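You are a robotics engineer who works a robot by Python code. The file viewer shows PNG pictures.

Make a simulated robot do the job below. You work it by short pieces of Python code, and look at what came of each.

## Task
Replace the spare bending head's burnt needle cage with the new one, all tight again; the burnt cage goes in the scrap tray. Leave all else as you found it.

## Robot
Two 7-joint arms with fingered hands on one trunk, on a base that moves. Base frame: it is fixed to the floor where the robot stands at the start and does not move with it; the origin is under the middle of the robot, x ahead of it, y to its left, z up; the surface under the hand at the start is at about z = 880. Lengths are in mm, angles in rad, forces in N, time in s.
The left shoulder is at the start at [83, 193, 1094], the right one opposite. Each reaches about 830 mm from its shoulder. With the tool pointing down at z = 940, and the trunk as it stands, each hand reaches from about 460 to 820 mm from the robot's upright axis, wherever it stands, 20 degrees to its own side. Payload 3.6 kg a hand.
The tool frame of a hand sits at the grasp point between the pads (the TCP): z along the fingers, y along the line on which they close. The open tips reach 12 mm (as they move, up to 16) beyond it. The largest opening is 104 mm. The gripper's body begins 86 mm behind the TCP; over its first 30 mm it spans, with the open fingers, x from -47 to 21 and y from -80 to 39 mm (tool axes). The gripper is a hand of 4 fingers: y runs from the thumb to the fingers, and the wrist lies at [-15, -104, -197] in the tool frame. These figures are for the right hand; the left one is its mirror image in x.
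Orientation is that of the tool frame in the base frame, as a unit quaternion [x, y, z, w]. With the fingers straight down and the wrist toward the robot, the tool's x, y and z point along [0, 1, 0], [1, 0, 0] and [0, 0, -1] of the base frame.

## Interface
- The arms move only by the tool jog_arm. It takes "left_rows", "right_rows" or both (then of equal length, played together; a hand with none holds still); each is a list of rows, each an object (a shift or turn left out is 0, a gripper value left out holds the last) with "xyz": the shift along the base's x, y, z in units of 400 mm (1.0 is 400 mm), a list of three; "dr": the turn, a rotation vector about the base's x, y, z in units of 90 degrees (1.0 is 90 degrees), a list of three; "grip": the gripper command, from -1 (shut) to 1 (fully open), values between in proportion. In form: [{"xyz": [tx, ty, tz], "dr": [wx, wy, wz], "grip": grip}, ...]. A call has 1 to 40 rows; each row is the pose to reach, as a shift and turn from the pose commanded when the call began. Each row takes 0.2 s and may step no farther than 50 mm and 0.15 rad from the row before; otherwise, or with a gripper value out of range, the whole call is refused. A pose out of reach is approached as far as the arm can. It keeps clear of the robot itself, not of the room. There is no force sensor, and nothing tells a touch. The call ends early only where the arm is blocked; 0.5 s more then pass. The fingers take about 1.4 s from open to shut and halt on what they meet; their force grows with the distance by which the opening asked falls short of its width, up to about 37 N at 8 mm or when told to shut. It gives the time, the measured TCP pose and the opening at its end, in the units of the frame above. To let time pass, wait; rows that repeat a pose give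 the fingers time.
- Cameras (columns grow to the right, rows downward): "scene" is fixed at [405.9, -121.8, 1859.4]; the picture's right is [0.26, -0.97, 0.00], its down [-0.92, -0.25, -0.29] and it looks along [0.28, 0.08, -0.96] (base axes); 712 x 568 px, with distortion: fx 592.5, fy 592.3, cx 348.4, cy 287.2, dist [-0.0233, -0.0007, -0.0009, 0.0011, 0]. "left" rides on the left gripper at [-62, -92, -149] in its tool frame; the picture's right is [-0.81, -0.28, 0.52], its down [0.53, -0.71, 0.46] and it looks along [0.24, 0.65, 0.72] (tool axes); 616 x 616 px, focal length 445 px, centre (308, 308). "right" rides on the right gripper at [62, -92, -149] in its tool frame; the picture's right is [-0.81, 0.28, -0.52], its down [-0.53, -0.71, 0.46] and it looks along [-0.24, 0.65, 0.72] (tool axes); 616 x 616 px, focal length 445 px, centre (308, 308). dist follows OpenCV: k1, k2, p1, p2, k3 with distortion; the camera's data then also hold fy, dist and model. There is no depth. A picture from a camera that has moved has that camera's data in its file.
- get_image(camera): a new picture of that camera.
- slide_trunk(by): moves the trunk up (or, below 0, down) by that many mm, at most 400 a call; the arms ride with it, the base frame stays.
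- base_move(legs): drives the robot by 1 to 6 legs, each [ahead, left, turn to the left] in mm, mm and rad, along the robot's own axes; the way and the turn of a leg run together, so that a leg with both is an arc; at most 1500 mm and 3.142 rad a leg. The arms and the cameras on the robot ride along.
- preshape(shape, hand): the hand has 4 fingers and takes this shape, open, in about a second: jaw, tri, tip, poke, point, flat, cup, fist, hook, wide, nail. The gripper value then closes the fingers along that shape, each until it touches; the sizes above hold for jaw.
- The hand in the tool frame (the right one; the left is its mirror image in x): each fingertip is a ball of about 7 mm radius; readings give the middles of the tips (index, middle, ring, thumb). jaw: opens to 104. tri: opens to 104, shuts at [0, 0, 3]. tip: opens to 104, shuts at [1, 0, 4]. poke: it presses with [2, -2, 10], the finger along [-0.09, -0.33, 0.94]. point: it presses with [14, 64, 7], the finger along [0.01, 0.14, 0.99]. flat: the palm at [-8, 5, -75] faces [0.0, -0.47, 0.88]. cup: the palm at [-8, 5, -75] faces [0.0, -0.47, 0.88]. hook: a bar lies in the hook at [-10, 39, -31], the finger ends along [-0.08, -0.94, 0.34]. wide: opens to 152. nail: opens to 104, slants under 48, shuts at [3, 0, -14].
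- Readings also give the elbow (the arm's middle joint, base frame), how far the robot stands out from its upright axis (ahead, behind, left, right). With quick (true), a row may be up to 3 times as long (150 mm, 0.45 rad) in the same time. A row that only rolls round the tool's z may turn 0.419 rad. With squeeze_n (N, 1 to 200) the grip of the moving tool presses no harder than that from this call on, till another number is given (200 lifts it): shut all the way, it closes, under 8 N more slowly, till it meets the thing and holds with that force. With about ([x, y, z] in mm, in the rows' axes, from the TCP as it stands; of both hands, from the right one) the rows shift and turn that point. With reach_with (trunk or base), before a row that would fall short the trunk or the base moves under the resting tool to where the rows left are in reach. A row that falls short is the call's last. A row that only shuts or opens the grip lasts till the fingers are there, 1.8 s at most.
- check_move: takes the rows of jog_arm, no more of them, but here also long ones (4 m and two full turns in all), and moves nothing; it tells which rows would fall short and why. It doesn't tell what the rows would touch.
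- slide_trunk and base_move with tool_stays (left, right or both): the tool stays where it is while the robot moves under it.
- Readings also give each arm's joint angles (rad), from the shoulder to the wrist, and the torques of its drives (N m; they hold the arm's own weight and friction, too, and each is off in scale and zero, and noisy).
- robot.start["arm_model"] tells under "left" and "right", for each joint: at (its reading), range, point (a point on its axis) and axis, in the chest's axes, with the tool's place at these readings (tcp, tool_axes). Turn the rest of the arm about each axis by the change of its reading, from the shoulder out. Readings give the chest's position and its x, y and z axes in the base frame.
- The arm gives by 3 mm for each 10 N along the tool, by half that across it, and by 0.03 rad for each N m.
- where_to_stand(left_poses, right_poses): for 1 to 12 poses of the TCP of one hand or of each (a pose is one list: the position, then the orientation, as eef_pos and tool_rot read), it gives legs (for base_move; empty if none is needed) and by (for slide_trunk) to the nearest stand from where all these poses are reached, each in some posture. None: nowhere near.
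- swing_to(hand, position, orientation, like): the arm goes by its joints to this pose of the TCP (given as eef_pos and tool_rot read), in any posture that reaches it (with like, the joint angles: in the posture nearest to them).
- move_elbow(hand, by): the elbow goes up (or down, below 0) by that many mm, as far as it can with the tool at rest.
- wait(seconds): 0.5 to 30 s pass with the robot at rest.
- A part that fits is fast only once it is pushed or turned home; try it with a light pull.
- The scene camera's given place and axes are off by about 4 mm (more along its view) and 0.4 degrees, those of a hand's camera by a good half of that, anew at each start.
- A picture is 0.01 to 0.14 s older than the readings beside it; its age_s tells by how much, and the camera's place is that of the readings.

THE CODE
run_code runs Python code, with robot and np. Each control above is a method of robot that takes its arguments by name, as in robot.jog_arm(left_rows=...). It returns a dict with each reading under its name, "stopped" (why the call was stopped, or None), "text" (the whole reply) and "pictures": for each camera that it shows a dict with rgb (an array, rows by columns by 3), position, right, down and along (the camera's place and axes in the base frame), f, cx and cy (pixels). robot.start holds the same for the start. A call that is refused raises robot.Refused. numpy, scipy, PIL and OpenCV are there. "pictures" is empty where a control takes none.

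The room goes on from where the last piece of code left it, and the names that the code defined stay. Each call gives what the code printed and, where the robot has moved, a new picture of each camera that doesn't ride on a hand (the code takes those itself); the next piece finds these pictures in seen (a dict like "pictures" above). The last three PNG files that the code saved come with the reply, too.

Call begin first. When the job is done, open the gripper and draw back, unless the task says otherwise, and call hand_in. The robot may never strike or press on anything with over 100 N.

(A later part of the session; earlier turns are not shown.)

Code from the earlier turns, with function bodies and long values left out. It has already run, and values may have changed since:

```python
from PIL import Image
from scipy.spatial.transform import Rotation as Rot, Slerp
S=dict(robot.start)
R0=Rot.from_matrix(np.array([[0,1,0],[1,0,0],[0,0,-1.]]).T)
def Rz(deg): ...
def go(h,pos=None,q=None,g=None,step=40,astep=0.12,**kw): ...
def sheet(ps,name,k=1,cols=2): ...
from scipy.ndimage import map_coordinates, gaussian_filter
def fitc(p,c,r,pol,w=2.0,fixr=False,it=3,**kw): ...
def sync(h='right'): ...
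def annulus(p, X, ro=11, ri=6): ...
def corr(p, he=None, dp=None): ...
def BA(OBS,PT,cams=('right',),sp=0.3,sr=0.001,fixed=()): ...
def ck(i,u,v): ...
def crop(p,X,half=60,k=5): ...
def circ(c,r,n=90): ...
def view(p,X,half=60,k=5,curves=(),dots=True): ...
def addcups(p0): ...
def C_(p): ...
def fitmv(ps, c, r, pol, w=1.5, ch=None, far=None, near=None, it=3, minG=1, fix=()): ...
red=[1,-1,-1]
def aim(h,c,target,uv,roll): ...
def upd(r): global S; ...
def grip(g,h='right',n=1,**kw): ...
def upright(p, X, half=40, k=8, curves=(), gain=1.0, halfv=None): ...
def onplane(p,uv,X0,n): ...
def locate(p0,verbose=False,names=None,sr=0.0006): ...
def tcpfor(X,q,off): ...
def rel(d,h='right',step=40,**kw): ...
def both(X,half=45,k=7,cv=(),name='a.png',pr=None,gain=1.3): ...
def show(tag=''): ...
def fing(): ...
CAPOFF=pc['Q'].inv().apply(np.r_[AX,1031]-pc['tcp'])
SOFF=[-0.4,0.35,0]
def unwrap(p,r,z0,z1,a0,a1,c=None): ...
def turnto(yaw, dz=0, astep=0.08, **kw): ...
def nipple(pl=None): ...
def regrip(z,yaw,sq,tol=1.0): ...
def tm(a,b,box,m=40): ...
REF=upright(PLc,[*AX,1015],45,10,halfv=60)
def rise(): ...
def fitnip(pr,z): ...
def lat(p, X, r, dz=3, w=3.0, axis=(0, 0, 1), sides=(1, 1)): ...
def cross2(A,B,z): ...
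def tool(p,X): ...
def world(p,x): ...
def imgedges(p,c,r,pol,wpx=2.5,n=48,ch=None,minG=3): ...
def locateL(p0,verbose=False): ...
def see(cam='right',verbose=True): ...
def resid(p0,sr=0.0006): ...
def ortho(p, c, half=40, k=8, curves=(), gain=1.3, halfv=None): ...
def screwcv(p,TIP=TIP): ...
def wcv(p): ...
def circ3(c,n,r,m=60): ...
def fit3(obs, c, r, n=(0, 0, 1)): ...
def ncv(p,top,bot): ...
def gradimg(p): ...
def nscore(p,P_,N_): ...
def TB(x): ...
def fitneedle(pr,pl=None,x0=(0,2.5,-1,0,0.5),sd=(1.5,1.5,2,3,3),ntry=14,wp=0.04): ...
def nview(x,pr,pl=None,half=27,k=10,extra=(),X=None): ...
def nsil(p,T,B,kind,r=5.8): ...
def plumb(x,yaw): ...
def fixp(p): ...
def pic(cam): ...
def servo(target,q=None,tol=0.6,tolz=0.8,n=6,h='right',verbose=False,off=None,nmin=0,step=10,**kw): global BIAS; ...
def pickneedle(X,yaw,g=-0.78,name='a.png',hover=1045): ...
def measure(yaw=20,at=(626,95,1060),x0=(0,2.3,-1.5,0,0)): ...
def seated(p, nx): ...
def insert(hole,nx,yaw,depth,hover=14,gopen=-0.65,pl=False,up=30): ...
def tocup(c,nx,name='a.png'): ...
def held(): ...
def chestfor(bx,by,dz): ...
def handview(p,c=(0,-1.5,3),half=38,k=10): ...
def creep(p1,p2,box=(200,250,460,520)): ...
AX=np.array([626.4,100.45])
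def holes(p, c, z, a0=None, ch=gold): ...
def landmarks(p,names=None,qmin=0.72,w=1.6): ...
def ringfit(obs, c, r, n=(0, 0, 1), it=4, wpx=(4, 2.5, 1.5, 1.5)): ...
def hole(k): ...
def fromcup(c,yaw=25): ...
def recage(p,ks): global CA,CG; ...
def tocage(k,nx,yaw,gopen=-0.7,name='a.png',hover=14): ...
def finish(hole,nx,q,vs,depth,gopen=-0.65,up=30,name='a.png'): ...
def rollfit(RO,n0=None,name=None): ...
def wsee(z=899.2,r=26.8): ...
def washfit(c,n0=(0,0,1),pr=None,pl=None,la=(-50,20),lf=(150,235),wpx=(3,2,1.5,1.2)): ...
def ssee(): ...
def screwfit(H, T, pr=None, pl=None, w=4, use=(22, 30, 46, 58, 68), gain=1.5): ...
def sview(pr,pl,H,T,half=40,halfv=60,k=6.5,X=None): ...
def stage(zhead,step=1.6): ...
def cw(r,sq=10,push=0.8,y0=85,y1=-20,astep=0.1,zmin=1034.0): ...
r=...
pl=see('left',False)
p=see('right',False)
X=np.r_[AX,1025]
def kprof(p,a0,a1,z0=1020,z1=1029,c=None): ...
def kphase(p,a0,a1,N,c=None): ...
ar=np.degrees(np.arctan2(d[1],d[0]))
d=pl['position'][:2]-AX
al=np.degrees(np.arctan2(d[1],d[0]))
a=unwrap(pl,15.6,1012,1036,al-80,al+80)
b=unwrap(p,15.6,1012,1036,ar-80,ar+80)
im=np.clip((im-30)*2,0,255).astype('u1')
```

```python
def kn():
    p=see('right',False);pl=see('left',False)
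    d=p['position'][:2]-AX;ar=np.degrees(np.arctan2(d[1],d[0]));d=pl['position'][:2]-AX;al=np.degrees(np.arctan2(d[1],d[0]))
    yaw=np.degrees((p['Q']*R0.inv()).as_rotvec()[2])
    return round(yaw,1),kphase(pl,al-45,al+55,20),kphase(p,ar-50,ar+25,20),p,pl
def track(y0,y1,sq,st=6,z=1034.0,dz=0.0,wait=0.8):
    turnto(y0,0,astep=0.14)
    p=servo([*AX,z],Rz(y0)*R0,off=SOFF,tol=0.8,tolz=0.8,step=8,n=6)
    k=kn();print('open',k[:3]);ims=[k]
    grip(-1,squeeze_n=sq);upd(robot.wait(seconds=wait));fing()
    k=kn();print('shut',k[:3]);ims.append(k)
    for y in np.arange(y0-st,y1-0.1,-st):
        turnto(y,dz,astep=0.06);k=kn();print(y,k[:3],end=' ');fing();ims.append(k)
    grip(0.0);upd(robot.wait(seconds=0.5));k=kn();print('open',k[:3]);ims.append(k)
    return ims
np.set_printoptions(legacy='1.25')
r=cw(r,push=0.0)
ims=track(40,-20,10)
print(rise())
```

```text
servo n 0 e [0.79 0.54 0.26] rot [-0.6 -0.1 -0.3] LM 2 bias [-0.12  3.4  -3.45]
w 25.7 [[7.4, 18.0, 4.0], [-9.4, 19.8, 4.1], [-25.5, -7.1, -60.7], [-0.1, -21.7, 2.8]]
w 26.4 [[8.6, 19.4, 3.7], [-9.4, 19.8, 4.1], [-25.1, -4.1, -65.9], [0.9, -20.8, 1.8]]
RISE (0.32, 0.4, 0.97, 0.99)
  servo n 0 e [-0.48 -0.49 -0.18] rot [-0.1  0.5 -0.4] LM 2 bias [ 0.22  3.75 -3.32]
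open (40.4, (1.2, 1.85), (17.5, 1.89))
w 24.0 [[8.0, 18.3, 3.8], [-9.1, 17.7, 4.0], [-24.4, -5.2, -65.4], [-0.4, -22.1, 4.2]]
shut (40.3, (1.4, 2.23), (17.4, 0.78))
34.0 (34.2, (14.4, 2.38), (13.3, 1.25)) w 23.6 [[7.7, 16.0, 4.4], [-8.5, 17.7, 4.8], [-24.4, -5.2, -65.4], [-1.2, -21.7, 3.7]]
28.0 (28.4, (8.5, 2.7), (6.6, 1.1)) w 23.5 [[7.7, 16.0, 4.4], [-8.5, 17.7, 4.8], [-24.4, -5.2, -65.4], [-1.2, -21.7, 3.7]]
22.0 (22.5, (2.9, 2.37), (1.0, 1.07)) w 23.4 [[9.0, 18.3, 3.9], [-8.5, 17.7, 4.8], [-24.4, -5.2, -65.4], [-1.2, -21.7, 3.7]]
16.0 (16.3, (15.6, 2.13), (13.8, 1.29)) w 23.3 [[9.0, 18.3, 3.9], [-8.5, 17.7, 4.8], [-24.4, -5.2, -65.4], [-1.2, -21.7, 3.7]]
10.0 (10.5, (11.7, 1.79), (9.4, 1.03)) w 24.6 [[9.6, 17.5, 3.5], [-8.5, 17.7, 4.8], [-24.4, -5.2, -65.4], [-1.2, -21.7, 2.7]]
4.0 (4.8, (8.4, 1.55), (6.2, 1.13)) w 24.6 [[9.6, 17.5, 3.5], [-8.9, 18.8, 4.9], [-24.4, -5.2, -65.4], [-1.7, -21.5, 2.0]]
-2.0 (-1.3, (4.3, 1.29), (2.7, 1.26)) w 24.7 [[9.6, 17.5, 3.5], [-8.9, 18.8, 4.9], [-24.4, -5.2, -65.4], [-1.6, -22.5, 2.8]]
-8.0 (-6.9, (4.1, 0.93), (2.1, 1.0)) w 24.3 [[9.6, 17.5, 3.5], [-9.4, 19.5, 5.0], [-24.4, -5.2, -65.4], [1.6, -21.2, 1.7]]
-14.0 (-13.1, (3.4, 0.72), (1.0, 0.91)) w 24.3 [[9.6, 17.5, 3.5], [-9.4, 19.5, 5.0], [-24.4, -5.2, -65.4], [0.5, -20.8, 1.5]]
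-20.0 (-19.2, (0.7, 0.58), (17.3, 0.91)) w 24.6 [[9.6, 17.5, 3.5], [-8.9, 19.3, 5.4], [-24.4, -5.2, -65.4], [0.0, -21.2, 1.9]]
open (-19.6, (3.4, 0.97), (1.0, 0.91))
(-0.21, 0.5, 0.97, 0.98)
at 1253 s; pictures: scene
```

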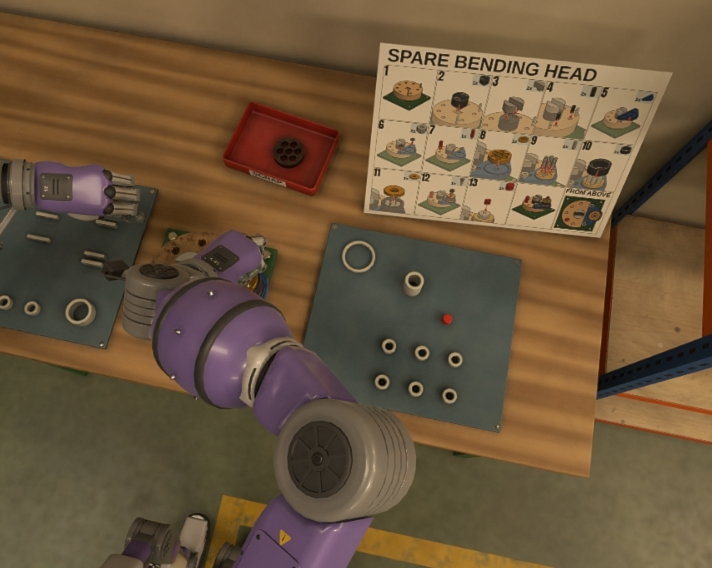

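```python
ims=track(45,-15,25,z=1033.6,wait=1.0)
print(rise())
X=np.r_[AX,1025];sheet([upright(ims[i][j],X,40,5,[],1.5) for i in(1,-2) for j in(3,4)],'a.png')
```

```text
servo n 3 e [-0.55  0.34 -0.41] rot [-0.4  0.4 -0.3] LM 2 bias [-1.1   3.22 -3.24]
open (45.3, (4.2, 2.27), (2.2, 1.77))
w 20.2 [[9.2, 15.5, 4.4], [-9.6, 16.7, 3.7], [-24.5, -4.4, -65.2], [-1.2, -20.9, 2.5]]
shut (45.3, (3.6, 3.17), (2.2, 1.06))
39.0 (39.5, (3.6, 2.38), (2.3, 1.33)) w 20.0 [[9.2, 15.5, 4.4], [-9.6, 16.7, 3.7], [-25.5, -4.2, -66.7], [-2.3, -21.2, 3.4]]
33.0 (33.8, (3.5, 2.13), (1.6, 1.57)) w 19.3 [[9.0, 14.9, 4.5], [-9.6, 16.7, 3.7], [-25.5, -4.2, -66.7], [-4.4, -20.8, 1.9]]
27.0 (27.7, (17.5, 2.39), (15.1, 1.11)) w 19.7 [[9.0, 14.9, 4.5], [-10.3, 18.0, 4.2], [-25.5, -4.2, -66.7], [-4.4, -20.8, 1.9]]
21.0 (22.0, (11.8, 2.39), (9.9, 1.22)) w 19.7 [[9.0, 14.9, 4.5], [-10.3, 18.0, 4.2], [-25.5, -4.2, -66.7], [-2.4, -21.0, 2.2]]
15.0 (15.8, (6.2, 2.14), (4.4, 1.05)) w 19.9 [[8.2, 15.1, 3.8], [-10.3, 18.0, 4.2], [-25.5, -4.2, -66.7], [-2.4, -21.0, 2.2]]
9.0 (10.0, (6.8, 1.79), (4.2, 1.47)) w 20.1 [[7.0, 13.3, 3.6], [-10.3, 18.0, 4.2], [-25.5, -4.2, -66.7], [5.8, -18.0, 1.8]]
3.0 (3.3, (6.8, 1.91), (5.7, 1.75)) w 8.4 [[10.0, 8.6, 3.4], [-14.6, 11.1, 3.8], [-25.5, -4.2, -66.7], [13.9, 2.4, -3.8]]
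-3.0 (-3.1, (6.6, 2.02), (5.4, 1.74)) w 3.6 [[15.3, 10.1, 4.7], [-7.7, 9.3, 5.6], [-25.5, -4.2, -66.7], [14.4, 3.6, -3.6]]
-9.0 (-9.1, (6.8, 1.48), (4.1, 1.2)) w 0.0 [[14.1, 10.8, 5.6], [-8.0, 9.0, 4.9], [-25.5, -4.2, -66.7], [11.4, 5.9, -3.0]]
-15.0 (-14.9, (6.2, 1.03), (4.4, 1.01)) w 0.0 [[11.8, 11.2, 6.6], [-8.9, 8.3, 4.7], [-25.5, -4.2, -66.7], [8.5, 5.2, -2.9]]
open (-14.9, (6.0, 0.99), (4.4, 1.14))
(-0.32, 0.7, 0.97, 0.99)
at 1272 s; pictures: scene, a.png
```

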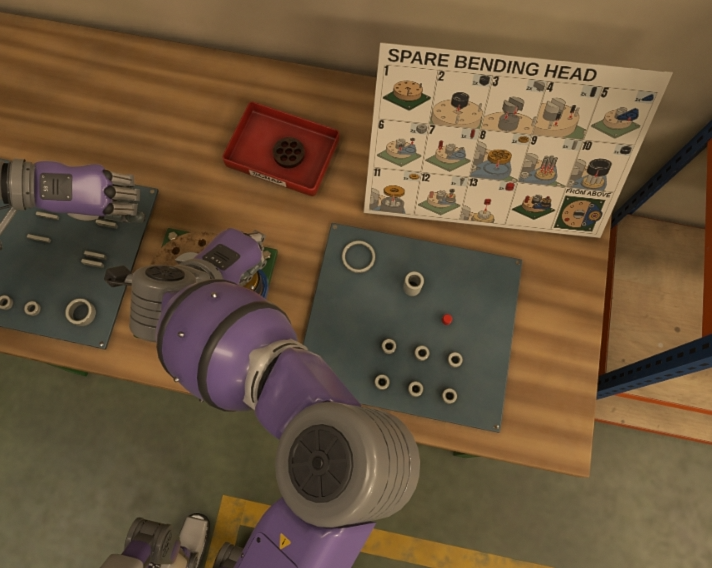

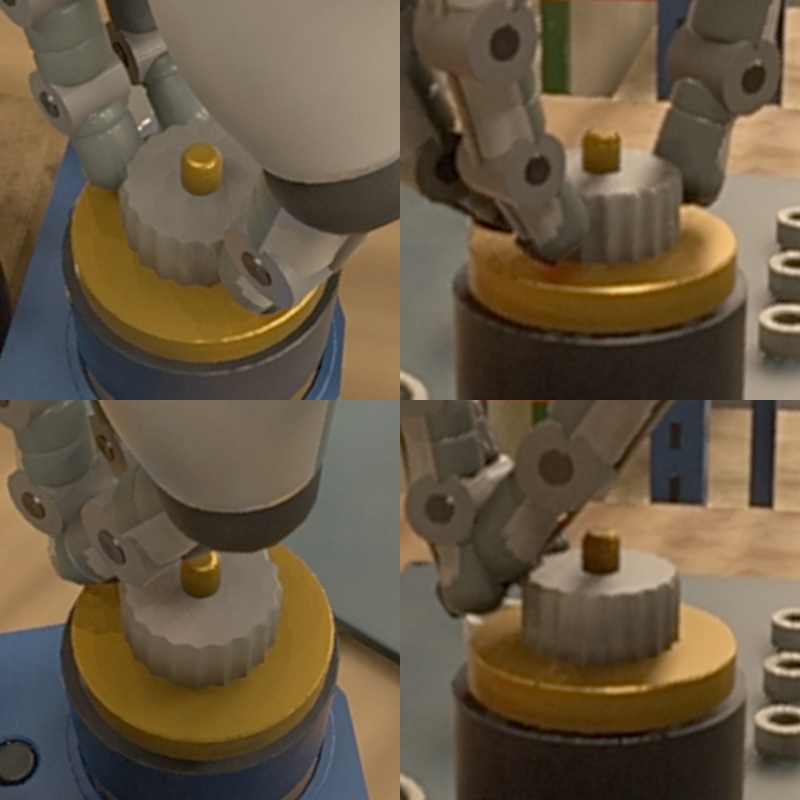

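```python
def track2(y0,y1,sq,st=4,z=1033.6,wait=1.0):
    turnto(y0,0,astep=0.14)
    p=servo([*AX,z],Rz(y0)*R0,off=SOFF,tol=0.7,tolz=0.8,step=8,n=6)
    k=kn();print('open',k[:3]);ims=[k]
    grip(-1,squeeze_n=sq);upd(robot.wait(seconds=wait));fing()
    k=kn();print('shut',k[:3]);ims.append(k)
    for y in np.arange(y0-st,y1-0.1,-st):
        turnto(y,0,astep=0.06);k=kn();print(y,k[:3],end=' ');fing();ims.append(k)
    grip(0.0);upd(robot.wait(seconds=0.5));k=kn();print('open',k[:3]);ims.append(k)
    return ims
ims=track2(40,16,25)
X=np.r_[AX,1025];sheet([upright(ims[i][j],X,40,5,[],1.5) for i in(1,-2) for j in(3,4)],'a.png')
```

```text
  servo n 1 e [-0.15  0.31  0.61] rot [-0.3  0.3 -0.4] LM 2 bias [-1.29  3.59 -2.39]
open (40.4, (6.6, 2.12), (5.6, 1.57))
w 21.0 [[10.2, 16.9, 4.9], [-9.0, 18.0, 4.4], [-25.3, -4.9, -64.6], [-0.4, -20.8, 3.1]]
shut (40.3, (7.1, 2.74), (4.7, 1.48))
36.0 (36.3, (6.9, 2.57), (5.0, 1.45)) w 19.6 [[10.2, 16.9, 4.9], [-7.3, 18.5, 3.2], [-25.3, -4.9, -64.6], [-0.9, -20.9, 3.5]]
32.0 (32.5, (6.8, 3.23), (4.2, 1.21)) w 19.2 [[10.4, 16.5, 4.3], [-9.0, 18.9, 4.2], [-25.3, -4.9, -64.6], [-1.1, -19.5, 2.9]]
28.0 (28.7, (7.1, 3.39), (5.4, 1.17)) w 19.1 [[11.0, 16.3, 4.1], [-9.0, 18.9, 4.2], [-25.3, -4.9, -64.6], [-3.6, -20.4, 2.0]]
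24.0 (25.0, (6.3, 3.03), (5.1, 1.34)) w 19.7 [[9.7, 16.0, 3.8], [-8.9, 19.0, 4.6], [-25.3, -4.9, -64.6], [-4.3, -19.7, 1.7]]
20.0 (21.1, (6.8, 2.88), (5.2, 1.31)) w 19.6 [[12.0, 16.0, 3.9], [-9.9, 18.9, 2.9], [-25.3, -4.9, -64.6], [-2.6, -19.3, 2.4]]
16.0 (16.3, (6.6, 2.07), (6.2, 2.35)) w 14.6 [[8.7, 13.3, 3.2], [-9.2, 14.5, 3.2], [-25.3, -4.9, -64.6], [13.7, 6.9, -8.4]]
open (16.2, (6.7, 1.95), (5.8, 2.31))
at 1285 s; pictures: scene, a.png
```

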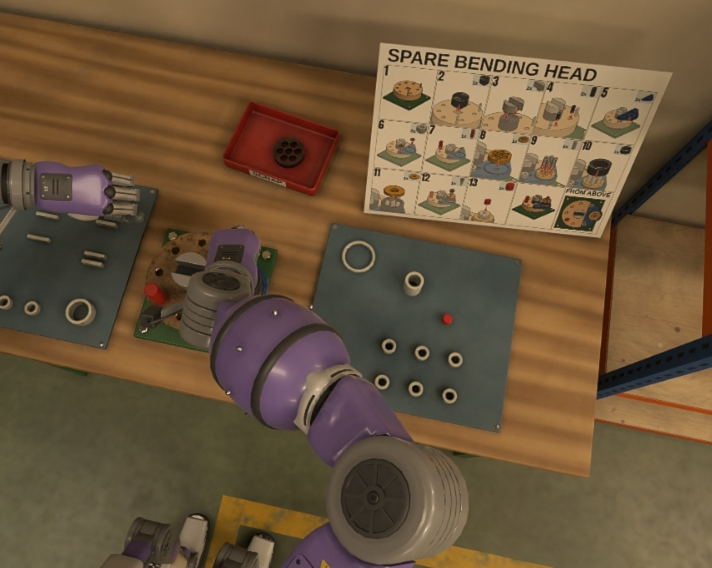

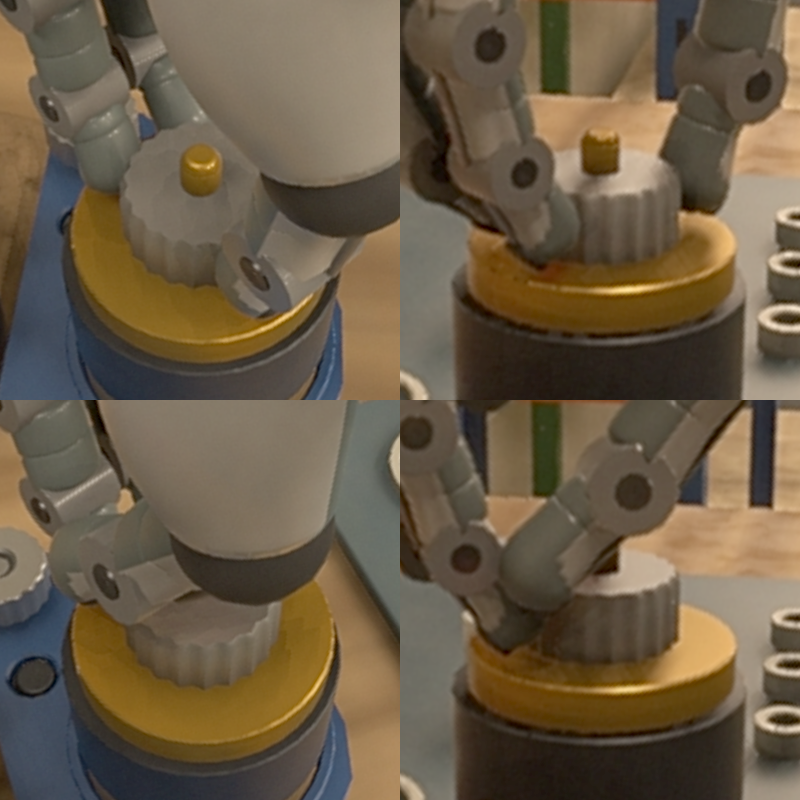

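```python
d=REF['position'][:2]-AX;al=np.degrees(np.arctan2(d[1],d[0]))
try: print('original phase',kphase(REF,al-45,al+55,20))
except Exception as e: print(e)
ims=track2(45,27,35,st=3,z=1032.4)
X=np.r_[AX,1025];sheet([upright(ims[i][j],X,40,5,[],1.5) for i in(1,-2) for j in(3,4)],'a.png')
```

```text
original phase (15.1, 0.72)
  servo n 3 e [ 0.23 -0.35 -0.29] rot [-0.4  0.4 -0.2] LM 2 bias [-0.13  2.91 -3.64]
open (45.2, (7.1, 2.18), (5.8, 1.78))
w 20.4 [[7.9, 16.6, 2.6], [-15.5, 16.0, 2.8], [-24.9, -4.0, -66.1], [-1.3, -20.4, 2.8]]
shut (45.6, (5.7, 3.07), (4.5, 1.45))
42.0 (42.7, (5.8, 2.78), (5.0, 1.38)) w 20.1 [[7.9, 16.6, 2.6], [-15.2, 16.8, 2.6], [-24.9, -4.0, -66.1], [-1.9, -18.6, 2.6]]
39.0 (39.6, (6.2, 2.5), (4.8, 1.04)) w 19.7 [[7.2, 16.3, 2.7], [-14.7, 16.8, 3.9], [-24.9, -4.0, -66.1], [-3.9, -18.8, 1.9]]
36.0 (36.8, (5.9, 2.36), (5.1, 1.16)) w 18.5 [[8.8, 14.6, 3.4], [-9.2, 18.4, 3.6], [-24.9, -4.0, -66.1], [-4.7, -20.3, 2.6]]
33.0 (33.8, (7.1, 2.14), (5.5, 1.24)) w 18.0 [[10.2, 16.3, 2.9], [-7.6, 18.0, 3.9], [-24.9, -4.0, -66.1], [-2.8, -20.1, 2.0]]
30.0 (30.2, (6.8, 3.06), (4.9, 1.33)) w 17.2 [[12.8, 15.8, 4.3], [-7.5, 18.2, 3.8], [-24.9, -4.0, -66.1], [-0.9, -20.2, 3.3]]
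27.0 (26.6, (6.5, 1.9), (4.2, 1.26)) w 18.1 [[5.9, 19.4, 4.2], [-9.4, 12.3, 1.7], [-24.9, -4.0, -66.1], [3.8, -19.9, 3.2]]
open (27.3, (7.3, 2.0), (5.8, 1.82))
at 1298 s; pictures: scene, a.png
```

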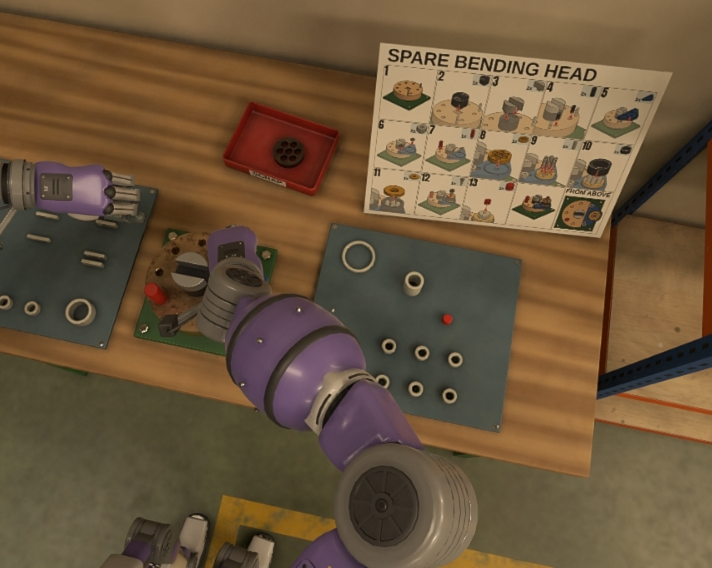

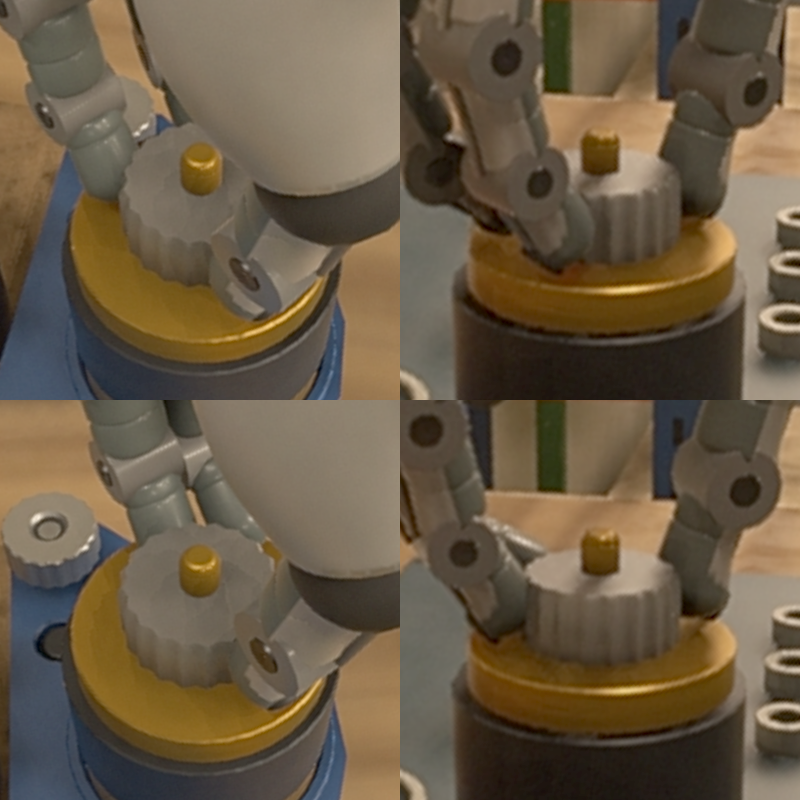

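```python
print([k for k in S if 'right' in k])
def tq(): return np.array(S[[k for k in S if 'right' in k and 'torque' in k][0]])
def track3(y0,y1,sq,st=3,z=1033.0,wait=1.0,off=SOFF,look=True):
    turnto(y0+4,0,astep=0.14)
    p=servo([*AX,z],Rz(y0)*R0,off=off,tol=0.7,tolz=0.8,step=8,n=6)
    k=kn();print('open',k[:3],tq());ims=[k];TQ=[tq()]
    if sq: grip(-1,squeeze_n=sq);upd(robot.wait(seconds=wait));fing()
    TQ.append(tq())
    for y in np.arange(y0-st,y1-0.1,-st):
        turnto(y,0,astep=0.06);k=kn();ft=np.array(S['right_fingertips']);print(y,k[0],k[1][0],k[2][0],tq()[3:],ft[[0,1,3],0],ft[3,1:]);ims.append(k);TQ.append(tq())
        if sq and ft[3,0]>3: print('thumb going');break
    if sq: grip(0.0);upd(robot.wait(seconds=0.5));k=kn();print('open',k[:3]);ims.append(k)
    return ims,np.array(TQ)
ims,T0=track3(42,9,0)
ims,T16=track3(42,9,16)
```

```text
['right_eef_pos', 'right_tool_rot', 'right_width', 'right_shape', 'right_fingertips', 'right_joint angles', 'right_joint torques', 'right_elbow', "right joints allow a turn about the tool's z of", 'right hand out of reach, approached as far as the arm can']
  servo n 1 e [ 0.01 -0.39 -0.76] rot [-0.1  0.5 -0.1] LM 2 bias [-2.11  3.15 -4.42]
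open (42.1, (7.1, 2.06), (5.7, 1.62)) [10.88 -1.66  9.2  -1.75  0.02  0.54  0.08]
39.0 39.3 6.7 5.1 [-2.44 -0.02  0.51  0.07] [ 8.8 -9.8  0.2] [-35.4   3.1]
36.0 36.2 7.5 6.2 [-1.5  -0.11  0.47  0.13] [ 8.8 -9.8  0.2] [-35.4   3.1]
33.0 33.3 7.4 6.3 [-1.69 -0.14  0.47  0.15] [ 8.8 -9.8  0.2] [-35.4   3.1]
30.0 30.2 7.3 5.3 [-1.73 -0.21  0.41  0.16] [ 8.8 -9.8  0.2] [-35.4   3.1]
27.0 27.2 6.7 5.9 [-1.92 -0.18  0.37  0.08] [ 8.8 -9.8  0.2] [-35.4   3.1]
24.0 24.2 7.4 5.5 [-1.58 -0.27  0.35  0.14] [ 8.8 -9.8  0.2] [-35.4   3.1]
21.0 21.2 7.2 5.9 [-1.74 -0.28  0.29  0.15] [ 8.8 -9.8  0.2] [-35.4   3.1]
18.0 18.3 7.5 6.0 [-1.55 -0.31  0.28  0.14] [ 8.8 -9.8  0.2] [-35.4   3.1]
15.0 15.2 7.3 6.2 [-1.74 -0.34  0.21  0.18] [ 8.8 -9.8  0.2] [-35.4   3.1]
12.0 12.3 7.1 6.3 [-1.74 -0.26  0.25  0.12] [ 8.8 -9.8  0.2] [-35.4   3.1]
9.0 9.3 6.7 6.2 [-1.85 -0.37  0.18  0.18] [ 8.8 -9.8  0.2] [-35.4   3.1]
  servo n 1 e [ 0.06 -0.6   0.42] rot [-0.4  0.4 -0.4] LM 2 bias [-2.    2.7  -3.54]
open (42.4, (7.5, 2.1), (5.7, 1.54)) [11.   -1.55  8.69 -2.   -0.1   0.67  0.16]
w 24.2 [[8.8, 17.7, 4.2], [-8.6, 18.9, 4.4], [-25.2, -5.9, -65.5], [0.1, -21.6, 2.8]]
39.0 39.3 8.0 4.7 [-2.8  -0.22  0.63  0.18] [ 9.  -8.4 -0.9] [-21.3   3.5]
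36.0 36.5 7.8 4.0 [-3.71 -0.39  0.67  0.2 ] [ 9.  -8.4 -0.9] [-21.3   3.5]
33.0 33.7 7.6 4.6 [-4.19 -0.5   0.54  0.24] [ 9.  -8.4 -1.9] [-20.7   3.3]
30.0 30.5 7.0 4.6 [-3.85 -0.53  0.73  0.31] [ 9.  -8.4 -1.9] [-20.7   3.3]
27.0 27.8 6.9 4.7 [-3.43 -0.47  0.63  0.41] [10.  -8.4 -1.9] [-20.7   3.3]
24.0 24.7 7.4 4.9 [-3.27 -0.49  0.64  0.44] [10.  -9.7 -1.9] [-20.7   3.3]
21.0 21.7 7.3 5.5 [-3.27 -0.45  0.3   0.25] [ 8.9 -9.7  5.4] [-20.    3.2]
thumb going
open (21.3, (7.4, 1.81), (6.0, 2.23))
at 1319 s; pictures: scene
```

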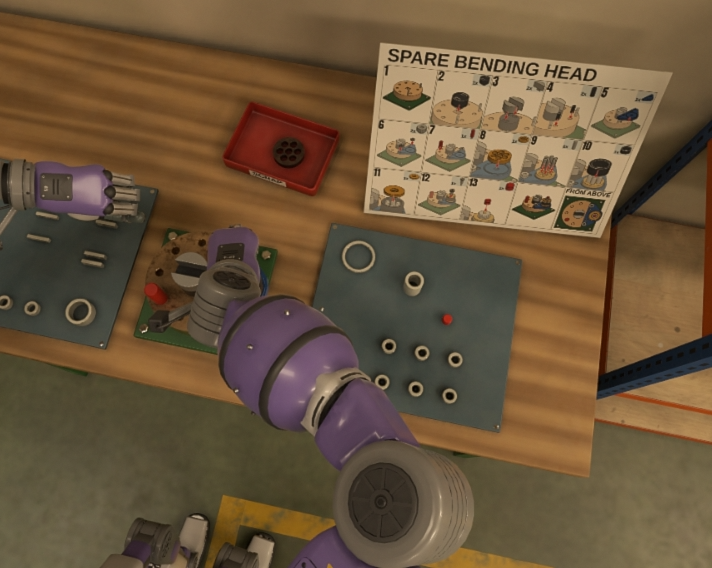

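```python
am=robot.start['arm_model']['right'];print({k:(v if k!='joints' else '...') for k,v in am.items()} if isinstance(am,dict) else am)
print([k for k in S if 'chest' in k])
```

```text
{'at': [0.44611, 2.44067, 0.80372, 1.92772, -1.06395, 1.22819, -2.23699], 'range': [[-1.15192, 2.96706], [-0.40143, 2.56563], [-2.56563, 2.56563], [0.03491, 2.51327], [-2.86234, 2.86234], [-2.00713, 2.00713], [-3.00197, 3.00197]], 'point': [[20.0, -124.6, 0.0], [20.0, -192.6, 0.0], [-10.9, -253.0, 64.5], [-70.4, -377.8, 236.0], [-27.7, -321.5, 302.0], [73.0, -176.5, 386.7], [124.7, -176.4, 367.9]], 'axis': [[0.0, -1.0, 0.0], [-0.9022, 0.0, -0.4314], [-0.3297, -0.645, 0.6894], [-0.8426, 0.5304, 0.0933], [0.5142, 0.7408, 0.4321], [-0.2691, 0.6178, -0.7389], [0.9398, 0.0005, -0.3418]], 'slides': [False, False, False, False, False, False, False], 'tcp': [268.0, -161.4, 278.2], 'tool_axes': [[-0.0006, 1.0, -0.0001], [0.8386, 0.0006, 0.5448], [0.5448, 0.0002, -0.8386]]}
['chest position', 'chest axes']
at 1319 s; pictures: none, as the robot has not moved
```

```python
def jac():
    qj=np.array(S['right_joint angles']);Rr=Rot.identity();t=np.zeros(3);A=[];Pp=[]
    for a,pt,q0,q1 in zip(np.array(am['axis']),np.array(am['point']),am['at'],qj):
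        aa=Rr.apply(a);pp=Rr.apply(pt)+t;A.append(aa);Pp.append(pp)
        r_=Rot.from_rotvec(aa*(q1-q0));Rr=r_*Rr;t=r_.apply(t-pp)+pp
    tcp=Rr.apply(am['tcp'])+t;Cx=np.array(S['chest axes']).T
    A=np.array(A)@Cx.T;d=((tcp-np.array(Pp))@Cx.T+[0,0,-7])/1000
    return np.c_[np.cross(A,d),A]
def wrench(dt,J):
    w=1/np.array([.35,.35,.3,.25,.04,.04,.04]);pr_=np.diag(1/np.array([20,20,20,.15,.15,5.]))
    x=np.linalg.lstsq(np.vstack([J*w[:,None],pr_]),np.r_[dt*w,np.zeros(6)],rcond=None)[0];return x
J=jac();print(J.round(2))
for i in range(2,len(T16)): print(42-3*(i-1),wrench(T16[i]-T0[i],J))
```

```text
[[ 0.23  0.    0.5   0.   -1.    0.  ]
 [ 0.13 -0.39  0.05  0.36  0.   -0.93]
 [ 0.07  0.34  0.37  0.81 -0.5   0.31]
 [-0.4   0.19 -0.12 -0.05  0.47  0.88]
 [-0.14  0.04 -0.06  0.39  0.82 -0.42]
 [-0.01  0.22  0.05  0.82 -0.11  0.56]
 [-0.    0.04  0.01  0.57  0.22 -0.79]]
39 [ 0.72 -0.39  1.52  0.16 -0.07 -0.03]
36 [4.15 0.48 0.76 0.11 0.33 0.04]
33 [ 4.44  0.49  1.23 -0.01  0.31 -0.06]
30 [ 2.95  0.63  4.1   0.06  0.27 -0.05]
27 [ 2.89  2.39  2.33 -0.15  0.06 -0.39]
24 [ 2.99  1.36  2.15  0.06  0.16 -0.24]
21 [ 1.31 -0.3   3.6  -0.02  0.2  -0.1 ]
at 1319 s; pictures: none, as the robot has not moved
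```

```python
Y0=np.r_[42,42,np.arange(39,8,-3)]
c7=np.polyfit(Y0[2:],T0[2:,6]-0.18*T0[2:,5],1);print(c7)
def Mz(y): t=tq();return round(-(t[6]-0.18*t[5]-np.polyval(c7,y))/0.89,2)
def trial(y0,ys,sq,z=1033.0,off=SOFF,wait=0.8,astep=0.08):
    turnto(y0+(4 if ys[0]<y0 else -4),0,astep=0.14)
    p=servo([*AX,z],Rz(y0)*R0,off=off,tol=0.7,tolz=0.8,step=8,n=6)
    k=kn();print('open',k[:3],Mz(y0));ims=[k]
    grip(-1,squeeze_n=sq);upd(robot.wait(seconds=wait));fing()
    for y in ys:
        turnto(y,0,astep=astep);k=kn();ft=np.array(S['right_fingertips']);print(y,'hand',k[0],'knurl',k[1][0],k[2][0],'Mz',Mz(y),'x',ft[[0,1,3],0],ft[3,1:],'w',S['right_width']);ims.append(k)
        if (ft[3,0]>3 if ys[0]<y0 else ft[3,0]<-3): print('thumb going');break
    grip(0.0);upd(robot.wait(seconds=0.5));k=kn();print('open',k[:3]);ims.append(k)
    return ims
ims=trial(40,[32,28,25,22,19],25)
ims=trial(40,[32,28,25,22,19],32)
```

```text
[-0.    0.17]
  servo n 1 e [-0.37 -0.39 -0.38] rot [-0.1  0.2 -0.2] LM 2 bias [-1.17  2.23 -3.39]
open (40.2, (7.4, 2.15), (5.7, 1.48)) -0.03
w 23.6 [[8.9, 16.3, 3.9], [-9.4, 17.4, 4.2], [-25.5, -6.5, -63.7], [0.4, -20.9, 3.2]]
32 hand 32.5 knurl 7.4 4.4 Mz -0.06 x [ 9.2 -9.4 -1.8] [-21.4   3.2] w 21.3
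28 hand 28.9 knurl 6.8 5.1 Mz -0.13 x [ 9.2 -9.1 -2.8] [-21.4   1.8] w 20.6
25 hand 25.9 knurl 7.0 5.0 Mz -0.34 x [ 9.9 -8.7 -4. ] [-19.6   2.4] w 20.6
22 hand 23.3 knurl 6.9 5.3 Mz -0.42 x [ 9.9 -8.7 -4. ] [-19.6   2.4] w 20.6
19 hand 19.6 knurl 6.4 6.3 Mz 0.07 x [ 7.5 -8.6 14. ] [ 5.3 -7.4] w 19.0
thumb going
open (19.3, (6.5, 1.94), (6.3, 2.36))
  servo n 0 e [-0.2  -0.57 -0.02] rot [-0.3  0.4 -0.5] LM 2 bias [-1.03  2.64 -3.38]
open (40.5, (6.4, 2.12), (5.5, 1.56)) -0.05
w 19.1 [[8.4, 15.8, 3.7], [-11.1, 18.1, 3.7], [-25.3, -3.7, -65.8], [-0.2, -19.9, 2.9]]
32 hand 32.5 knurl 6.9 4.8 Mz -0.2 x [  8.4 -10.1  -4.7] [-19.9   1.6] w 18.7
28 hand 29.0 knurl 6.8 5.4 Mz -0.22 x [  8.9 -10.1  -4.7] [-19.9   1.6] w 18.6
25 hand 26.3 knurl 6.7 5.4 Mz -0.25 x [  8.9 -10.6  -5. ] [-19.5   1.7] w 18.3
22 hand 22.9 knurl 6.4 5.0 Mz -0.37 x [  8.9 -12.4  -5. ] [-19.5   1.7] w 18.4
19 hand 20.1 knurl 6.8 5.3 Mz -0.36 x [ 12.  -13.   -4.1] [-18.8   2.3] w 17.8
open (19.2, (6.9, 1.9), (6.0, 2.25))
at 1339 s; pictures: scene
```

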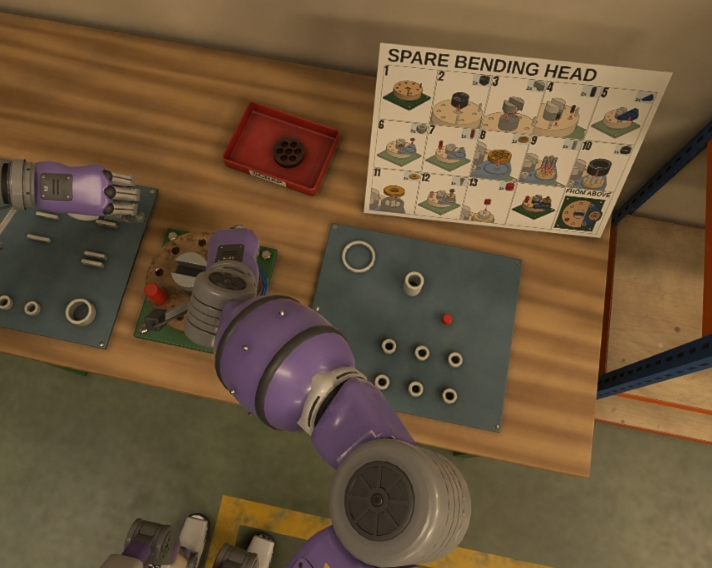

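```python
q=Rz(25)*R0
rel([0,0,30],step=8)
go('right',[612,80,1075],q,step=15)
pr=see('right',False);pl=see('left',False)
A=lat(pr,np.r_[AX,1036],4,dz=1.5,w=2);B=lat(pl,np.r_[AX,1036],4,dz=1.5,w=2);NP=cross2(A,B,1036);print('nipple',A[2:],B[2:],NP)
X=np.r_[AX,1025];vs=[upright(pr,X,45,6,[],1.5),upright(pl,X,45,6,[],1.5)]
CP=np.array([682,-225,899.0]);print(CAPOFF)
go('right',[660,-120,1060],q,g=-0.4,step=25)
go('right',[682,-227,1000],q,step=25)
p=servo(CP+[0,0,35],q,off=[-0.4,0.85,3.0],tol=1.2,tolz=1.5,step=15);print(p['L'])
pl=see('left',False)
f=fitc(p,CP,7.5,0,3,ch=red);print(f)
vs+=[upright(p,CP,45,6,[circ(CP,8)],1.5),upright(pl,CP,45,6,[circ(CP,8)],1.5)];sheet(vs,'a.png');fing()
```

```text
nipple (17.7, 3.6, -0.7) (24.9, 3.9, 0.2) [ 626.03  101.14 1036.  ]
[ 0.6   1.93 17.75]
  servo n 1 e [-0.74  0.28  0.14] rot [-0.2  0.5 -0.1] LM 2 bias [-1.59  2.65 -2.12]
['c1', 'c2']
(array([ 679.94, -224.65,  899.  ]), 8.250288749952178, 0.4722222222222222)
w 31.5 [[9.2, 23.3, 3.9], [-8.7, 23.4, 4.6], [-25.5, -6.9, -54.7], [-0.2, -24.1, 3.4]]
at 1347 s; pictures: scene, a.png
```

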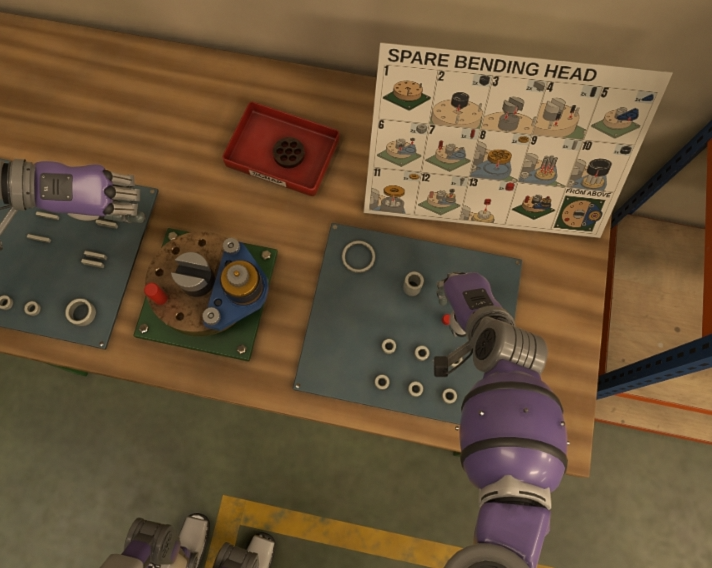

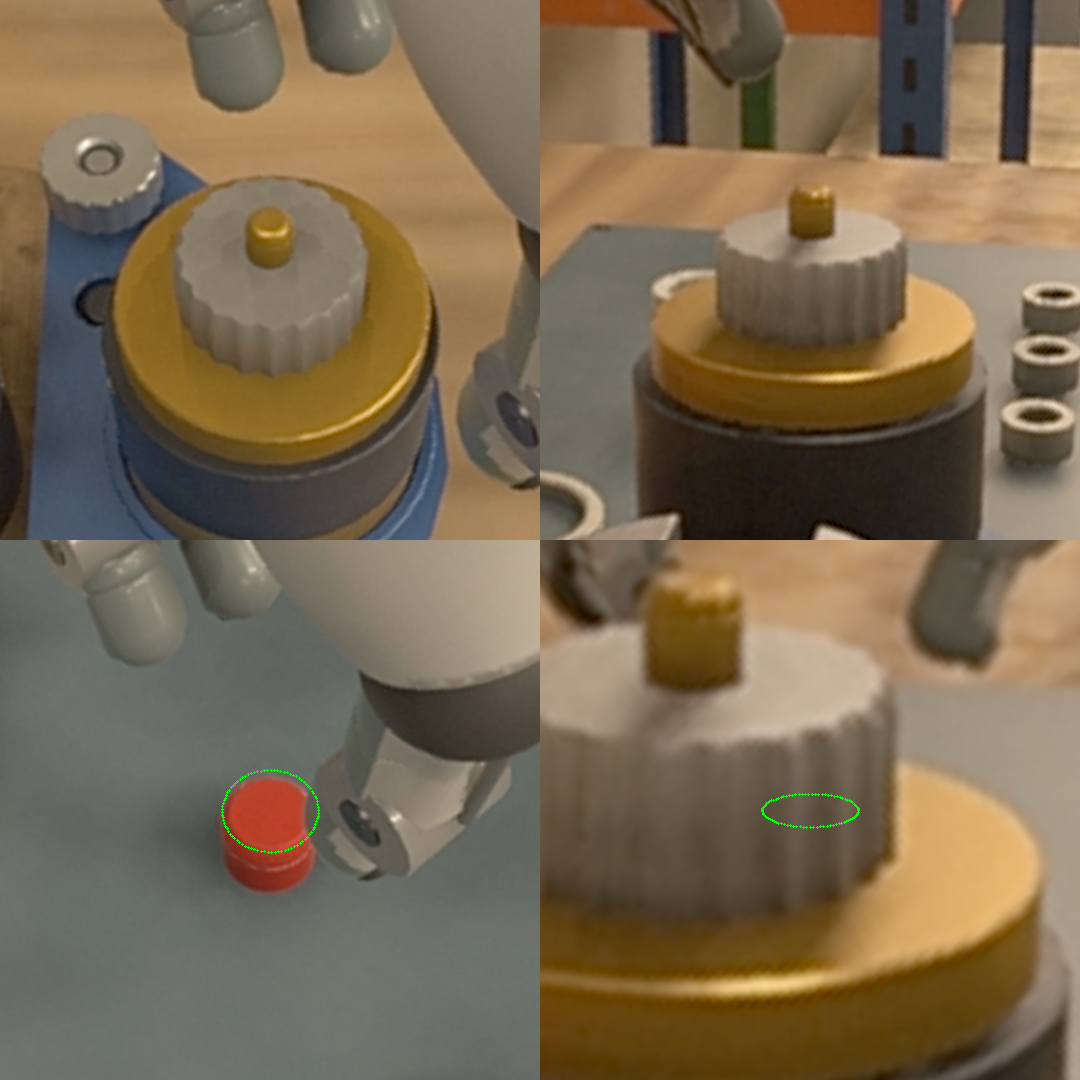

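```python
def capsee(c0):
    p=see('right',False);d=c0[:2]-p['position'][:2];a0=np.degrees(np.arctan2(d[1],d[0]))
    t=fitc(p,np.r_[c0[:2],898.5],7.6,0,2,ch=red,fixr=True,arc=(a0-60,a0+80));b=fitc(p,np.r_[c0[:2],885.4],7.9,0,2,ch=red,fixr=True,arc=(a0+100,a0+240))
    print('  top',t,'bot',b,p['L'],p['tcp'])
    g=[x[0][:2] for x in(t,b) if x is not None and x[2]>0.4];return p,np.r_[np.mean(g,0) if g else c0[:2],899.0]
p,CP=capsee(np.array([680.8,-224.8,899]))
KOFF=np.array([-0.4,0.85,2.3])
p=servo(CP+[0,0,15],q,off=KOFF,tol=0.9,tolz=1.2,step=8,n=4)
p,CP=capsee(CP)
p=servo(CP,q,off=KOFF,tol=0.7,tolz=0.7,step=3,n=4)
p,CP2=capsee(CP);print(tool(p,CP2))
sheet([upright(p,CP,35,8,[circ(CP2,7.5),circ(CP2-[0,0,14],8)],1.5)],'a.png',cols=1);fing()
```

```text
top (array([ 681.07, -224.63,  898.5 ]), 7.6, 0.9583333333333334) bot (array([ 681.76, -224.71,  885.4 ]), 7.9, 1.0) ['c1', 'c2'] [ 681.78 -225.3   936.86]
  servo n 1 e [-0.52 -0.3   0.13] rot [-0.2  0.6 -0. ] LM 2 bias [-1.37  1.86 -3.17]
  top (array([ 681.19, -224.7 ,  898.5 ]), 7.6, 1.0) bot (array([ 681.85, -224.78,  885.4 ]), 7.9, 0.8472222222222222) ['c1', 'c2'] [ 680.94 -224.36  916.25]
  servo n 1 e [-0.3  -0.4   0.49] rot [-0.2  0.3 -0.1] LM 2 bias [-1.75  1.19 -4.  ]
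  top (array([ 680.79, -224.67,  898.5 ]), 7.6, 0.9583333333333334) bot (array([ 681.52, -224.73,  885.4 ]), 7.9, 1.0) ['c1', 'c2'] [ 680.85 -224.34  900.82]
[-0.46  0.11  1.82]
w 31.5 [[9.2, 23.3, 3.9], [-8.7, 23.4, 4.6], [-25.5, -6.9, -54.7], [-0.2, -24.1, 3.4]]
at 1351 s; pictures: scene, a.png
```

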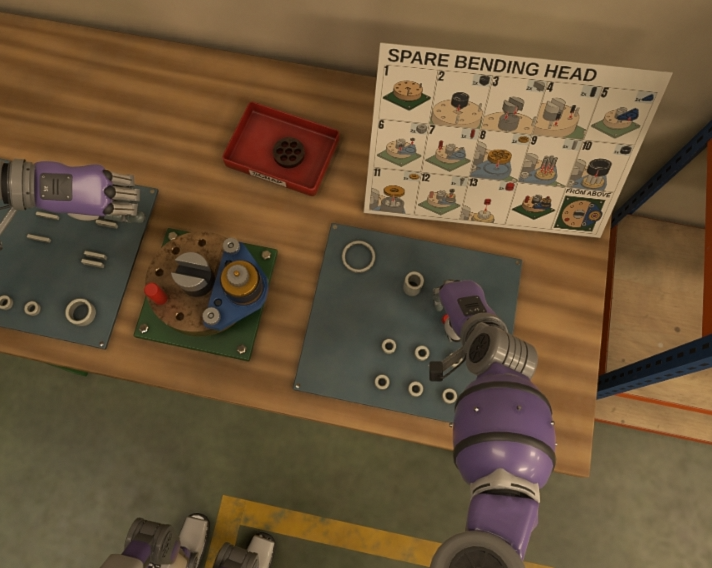

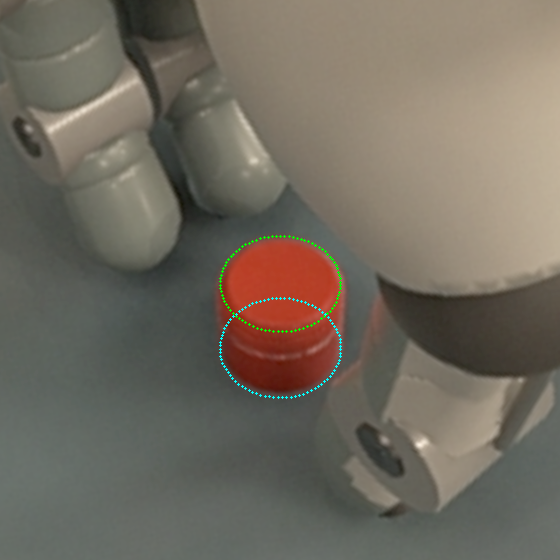

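```python
KO=tool(p,CP2)
grip(-1,squeeze_n=10);upd(robot.wait(seconds=1.3));fing()
p1=see('right',False)
rel([0,0,8],step=2);upd(robot.wait(seconds=0.8));fing()
p2=see('right',False)
upd(robot.wait(seconds=2.0));p3=see('right',False)
def redc(p):
    im=handview(p)['rgb'].astype(float);m=(im[...,0]>1.9*im[...,1])&(im[...,0]>1.9*im[...,2])&(im[...,0]>50);m[:120]=0
    yy,xx=np.nonzero(m);return np.array([xx.mean(),yy.mean()]).round(1)/10,len(xx)
print(redc(p1),redc(p2),redc(p3))
sheet([upright(x,world(x,KO),35,7,[circ(world(x,KO),7.5),circ(world(x,KO)-[0,0,14],8)],1.5) for x in(p1,p3)],'a.png')
```

```text
w 9.3 [[7.8, 8.2, 4.8], [-8.2, 10.4, 3.7], [-25.2, -4.5, -65.6], [0.3, -13.9, 3.3]]
w 9.3 [[7.8, 8.2, 4.8], [-9.0, 10.9, 4.1], [-25.2, -4.3, -65.5], [0.7, -14.1, 3.5]]
(array([35.54, 38.68]), 13566) (array([35.62, 38.64]), 12858) (array([36.02, 38.76]), 13067)
at 1358 s; pictures: scene, a.png
```

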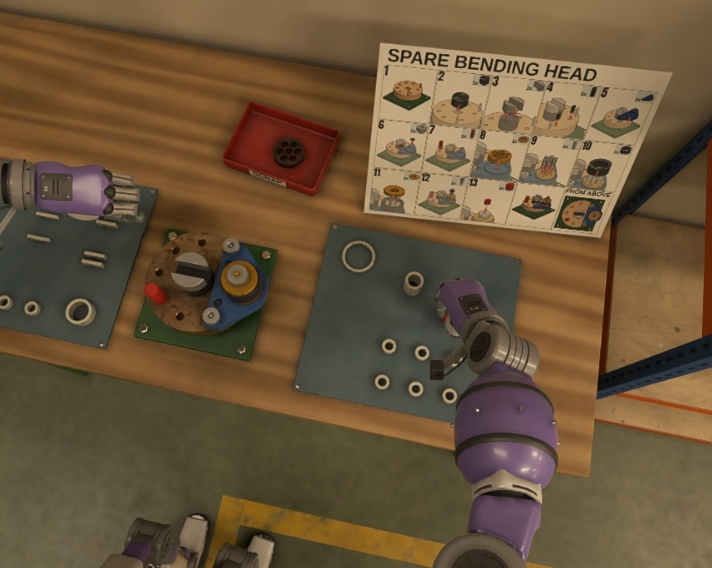

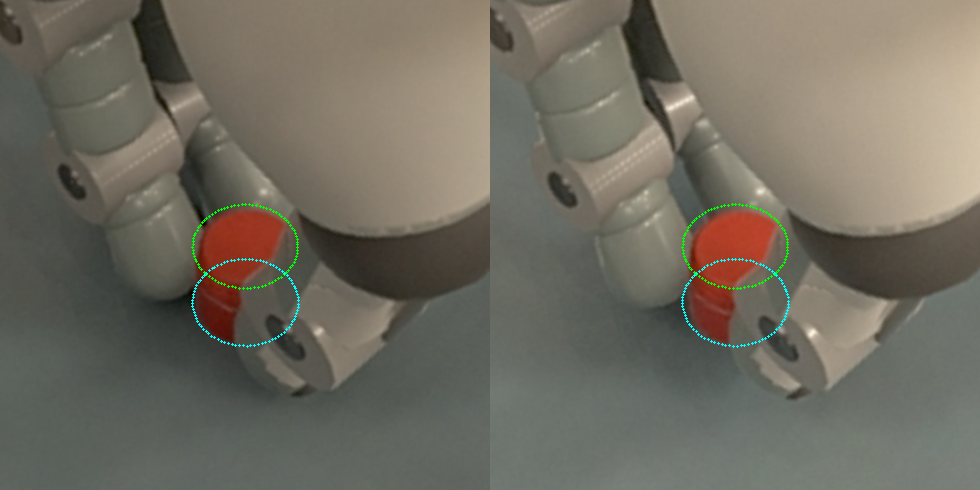

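```python
upd(robot.wait(seconds=4.0));p4=see('right',False);print(redc(p4));fing()
assert np.linalg.norm(redc(p4)[0]-redc(p3)[0])<0.6
go('right',[682,-225,960],step=12);p5=see('right',False);print(redc(p5));fing()
assert np.linalg.norm(redc(p5)[0]-redc(p3)[0])<1.2
go('right',[650,-40,1050],step=22)
go('right',[628,80,1080],step=18)
KB=KO+[0,-0.8,14.3]
BIAS=np.array([-0.8,3.4,-3.6])
p=servo([*NP[:2],1054],q,off=KB,tol=1.0,tolz=1.5,step=8,n=4);print(redc(p));fing()
pl=see('left',False);X=world(p,KB)
cv=[circ(X,8),circ(X+[0,0,14],7.5),circ([*NP[:2],1039],3.8)]
sheet([upright(x,X,30,9,cv,1.5) for x in(p,pl)],'a.png')
```

```text
(array([35.65, 38.42]), 12176)
w 8.4 [[8.0, 8.4, 4.3], [-8.5, 10.2, 2.4], [-25.2, -4.3, -65.5], [1.1, -14.7, 3.3]]
(array([35.77, 38.41]), 12131)
w 8.8 [[8.4, 8.0, 2.7], [-8.5, 10.2, 2.4], [-25.2, -4.3, -65.5], [1.1, -14.7, 3.3]]
  servo n 1 e [-0.78  0.49 -0.34] rot [-0.3  0.5  0. ] LM 4 bias [-1.78  2.11 -3.54]
(array([34.53, 38.12]), 13258)
w 8.3 [[9.6, 8.3, 3.1], [-7.6, 9.6, 3.1], [-25.2, -4.3, -65.5], [0.1, -14.1, 3.0]]
at 1369 s; pictures: scene, a.png
```

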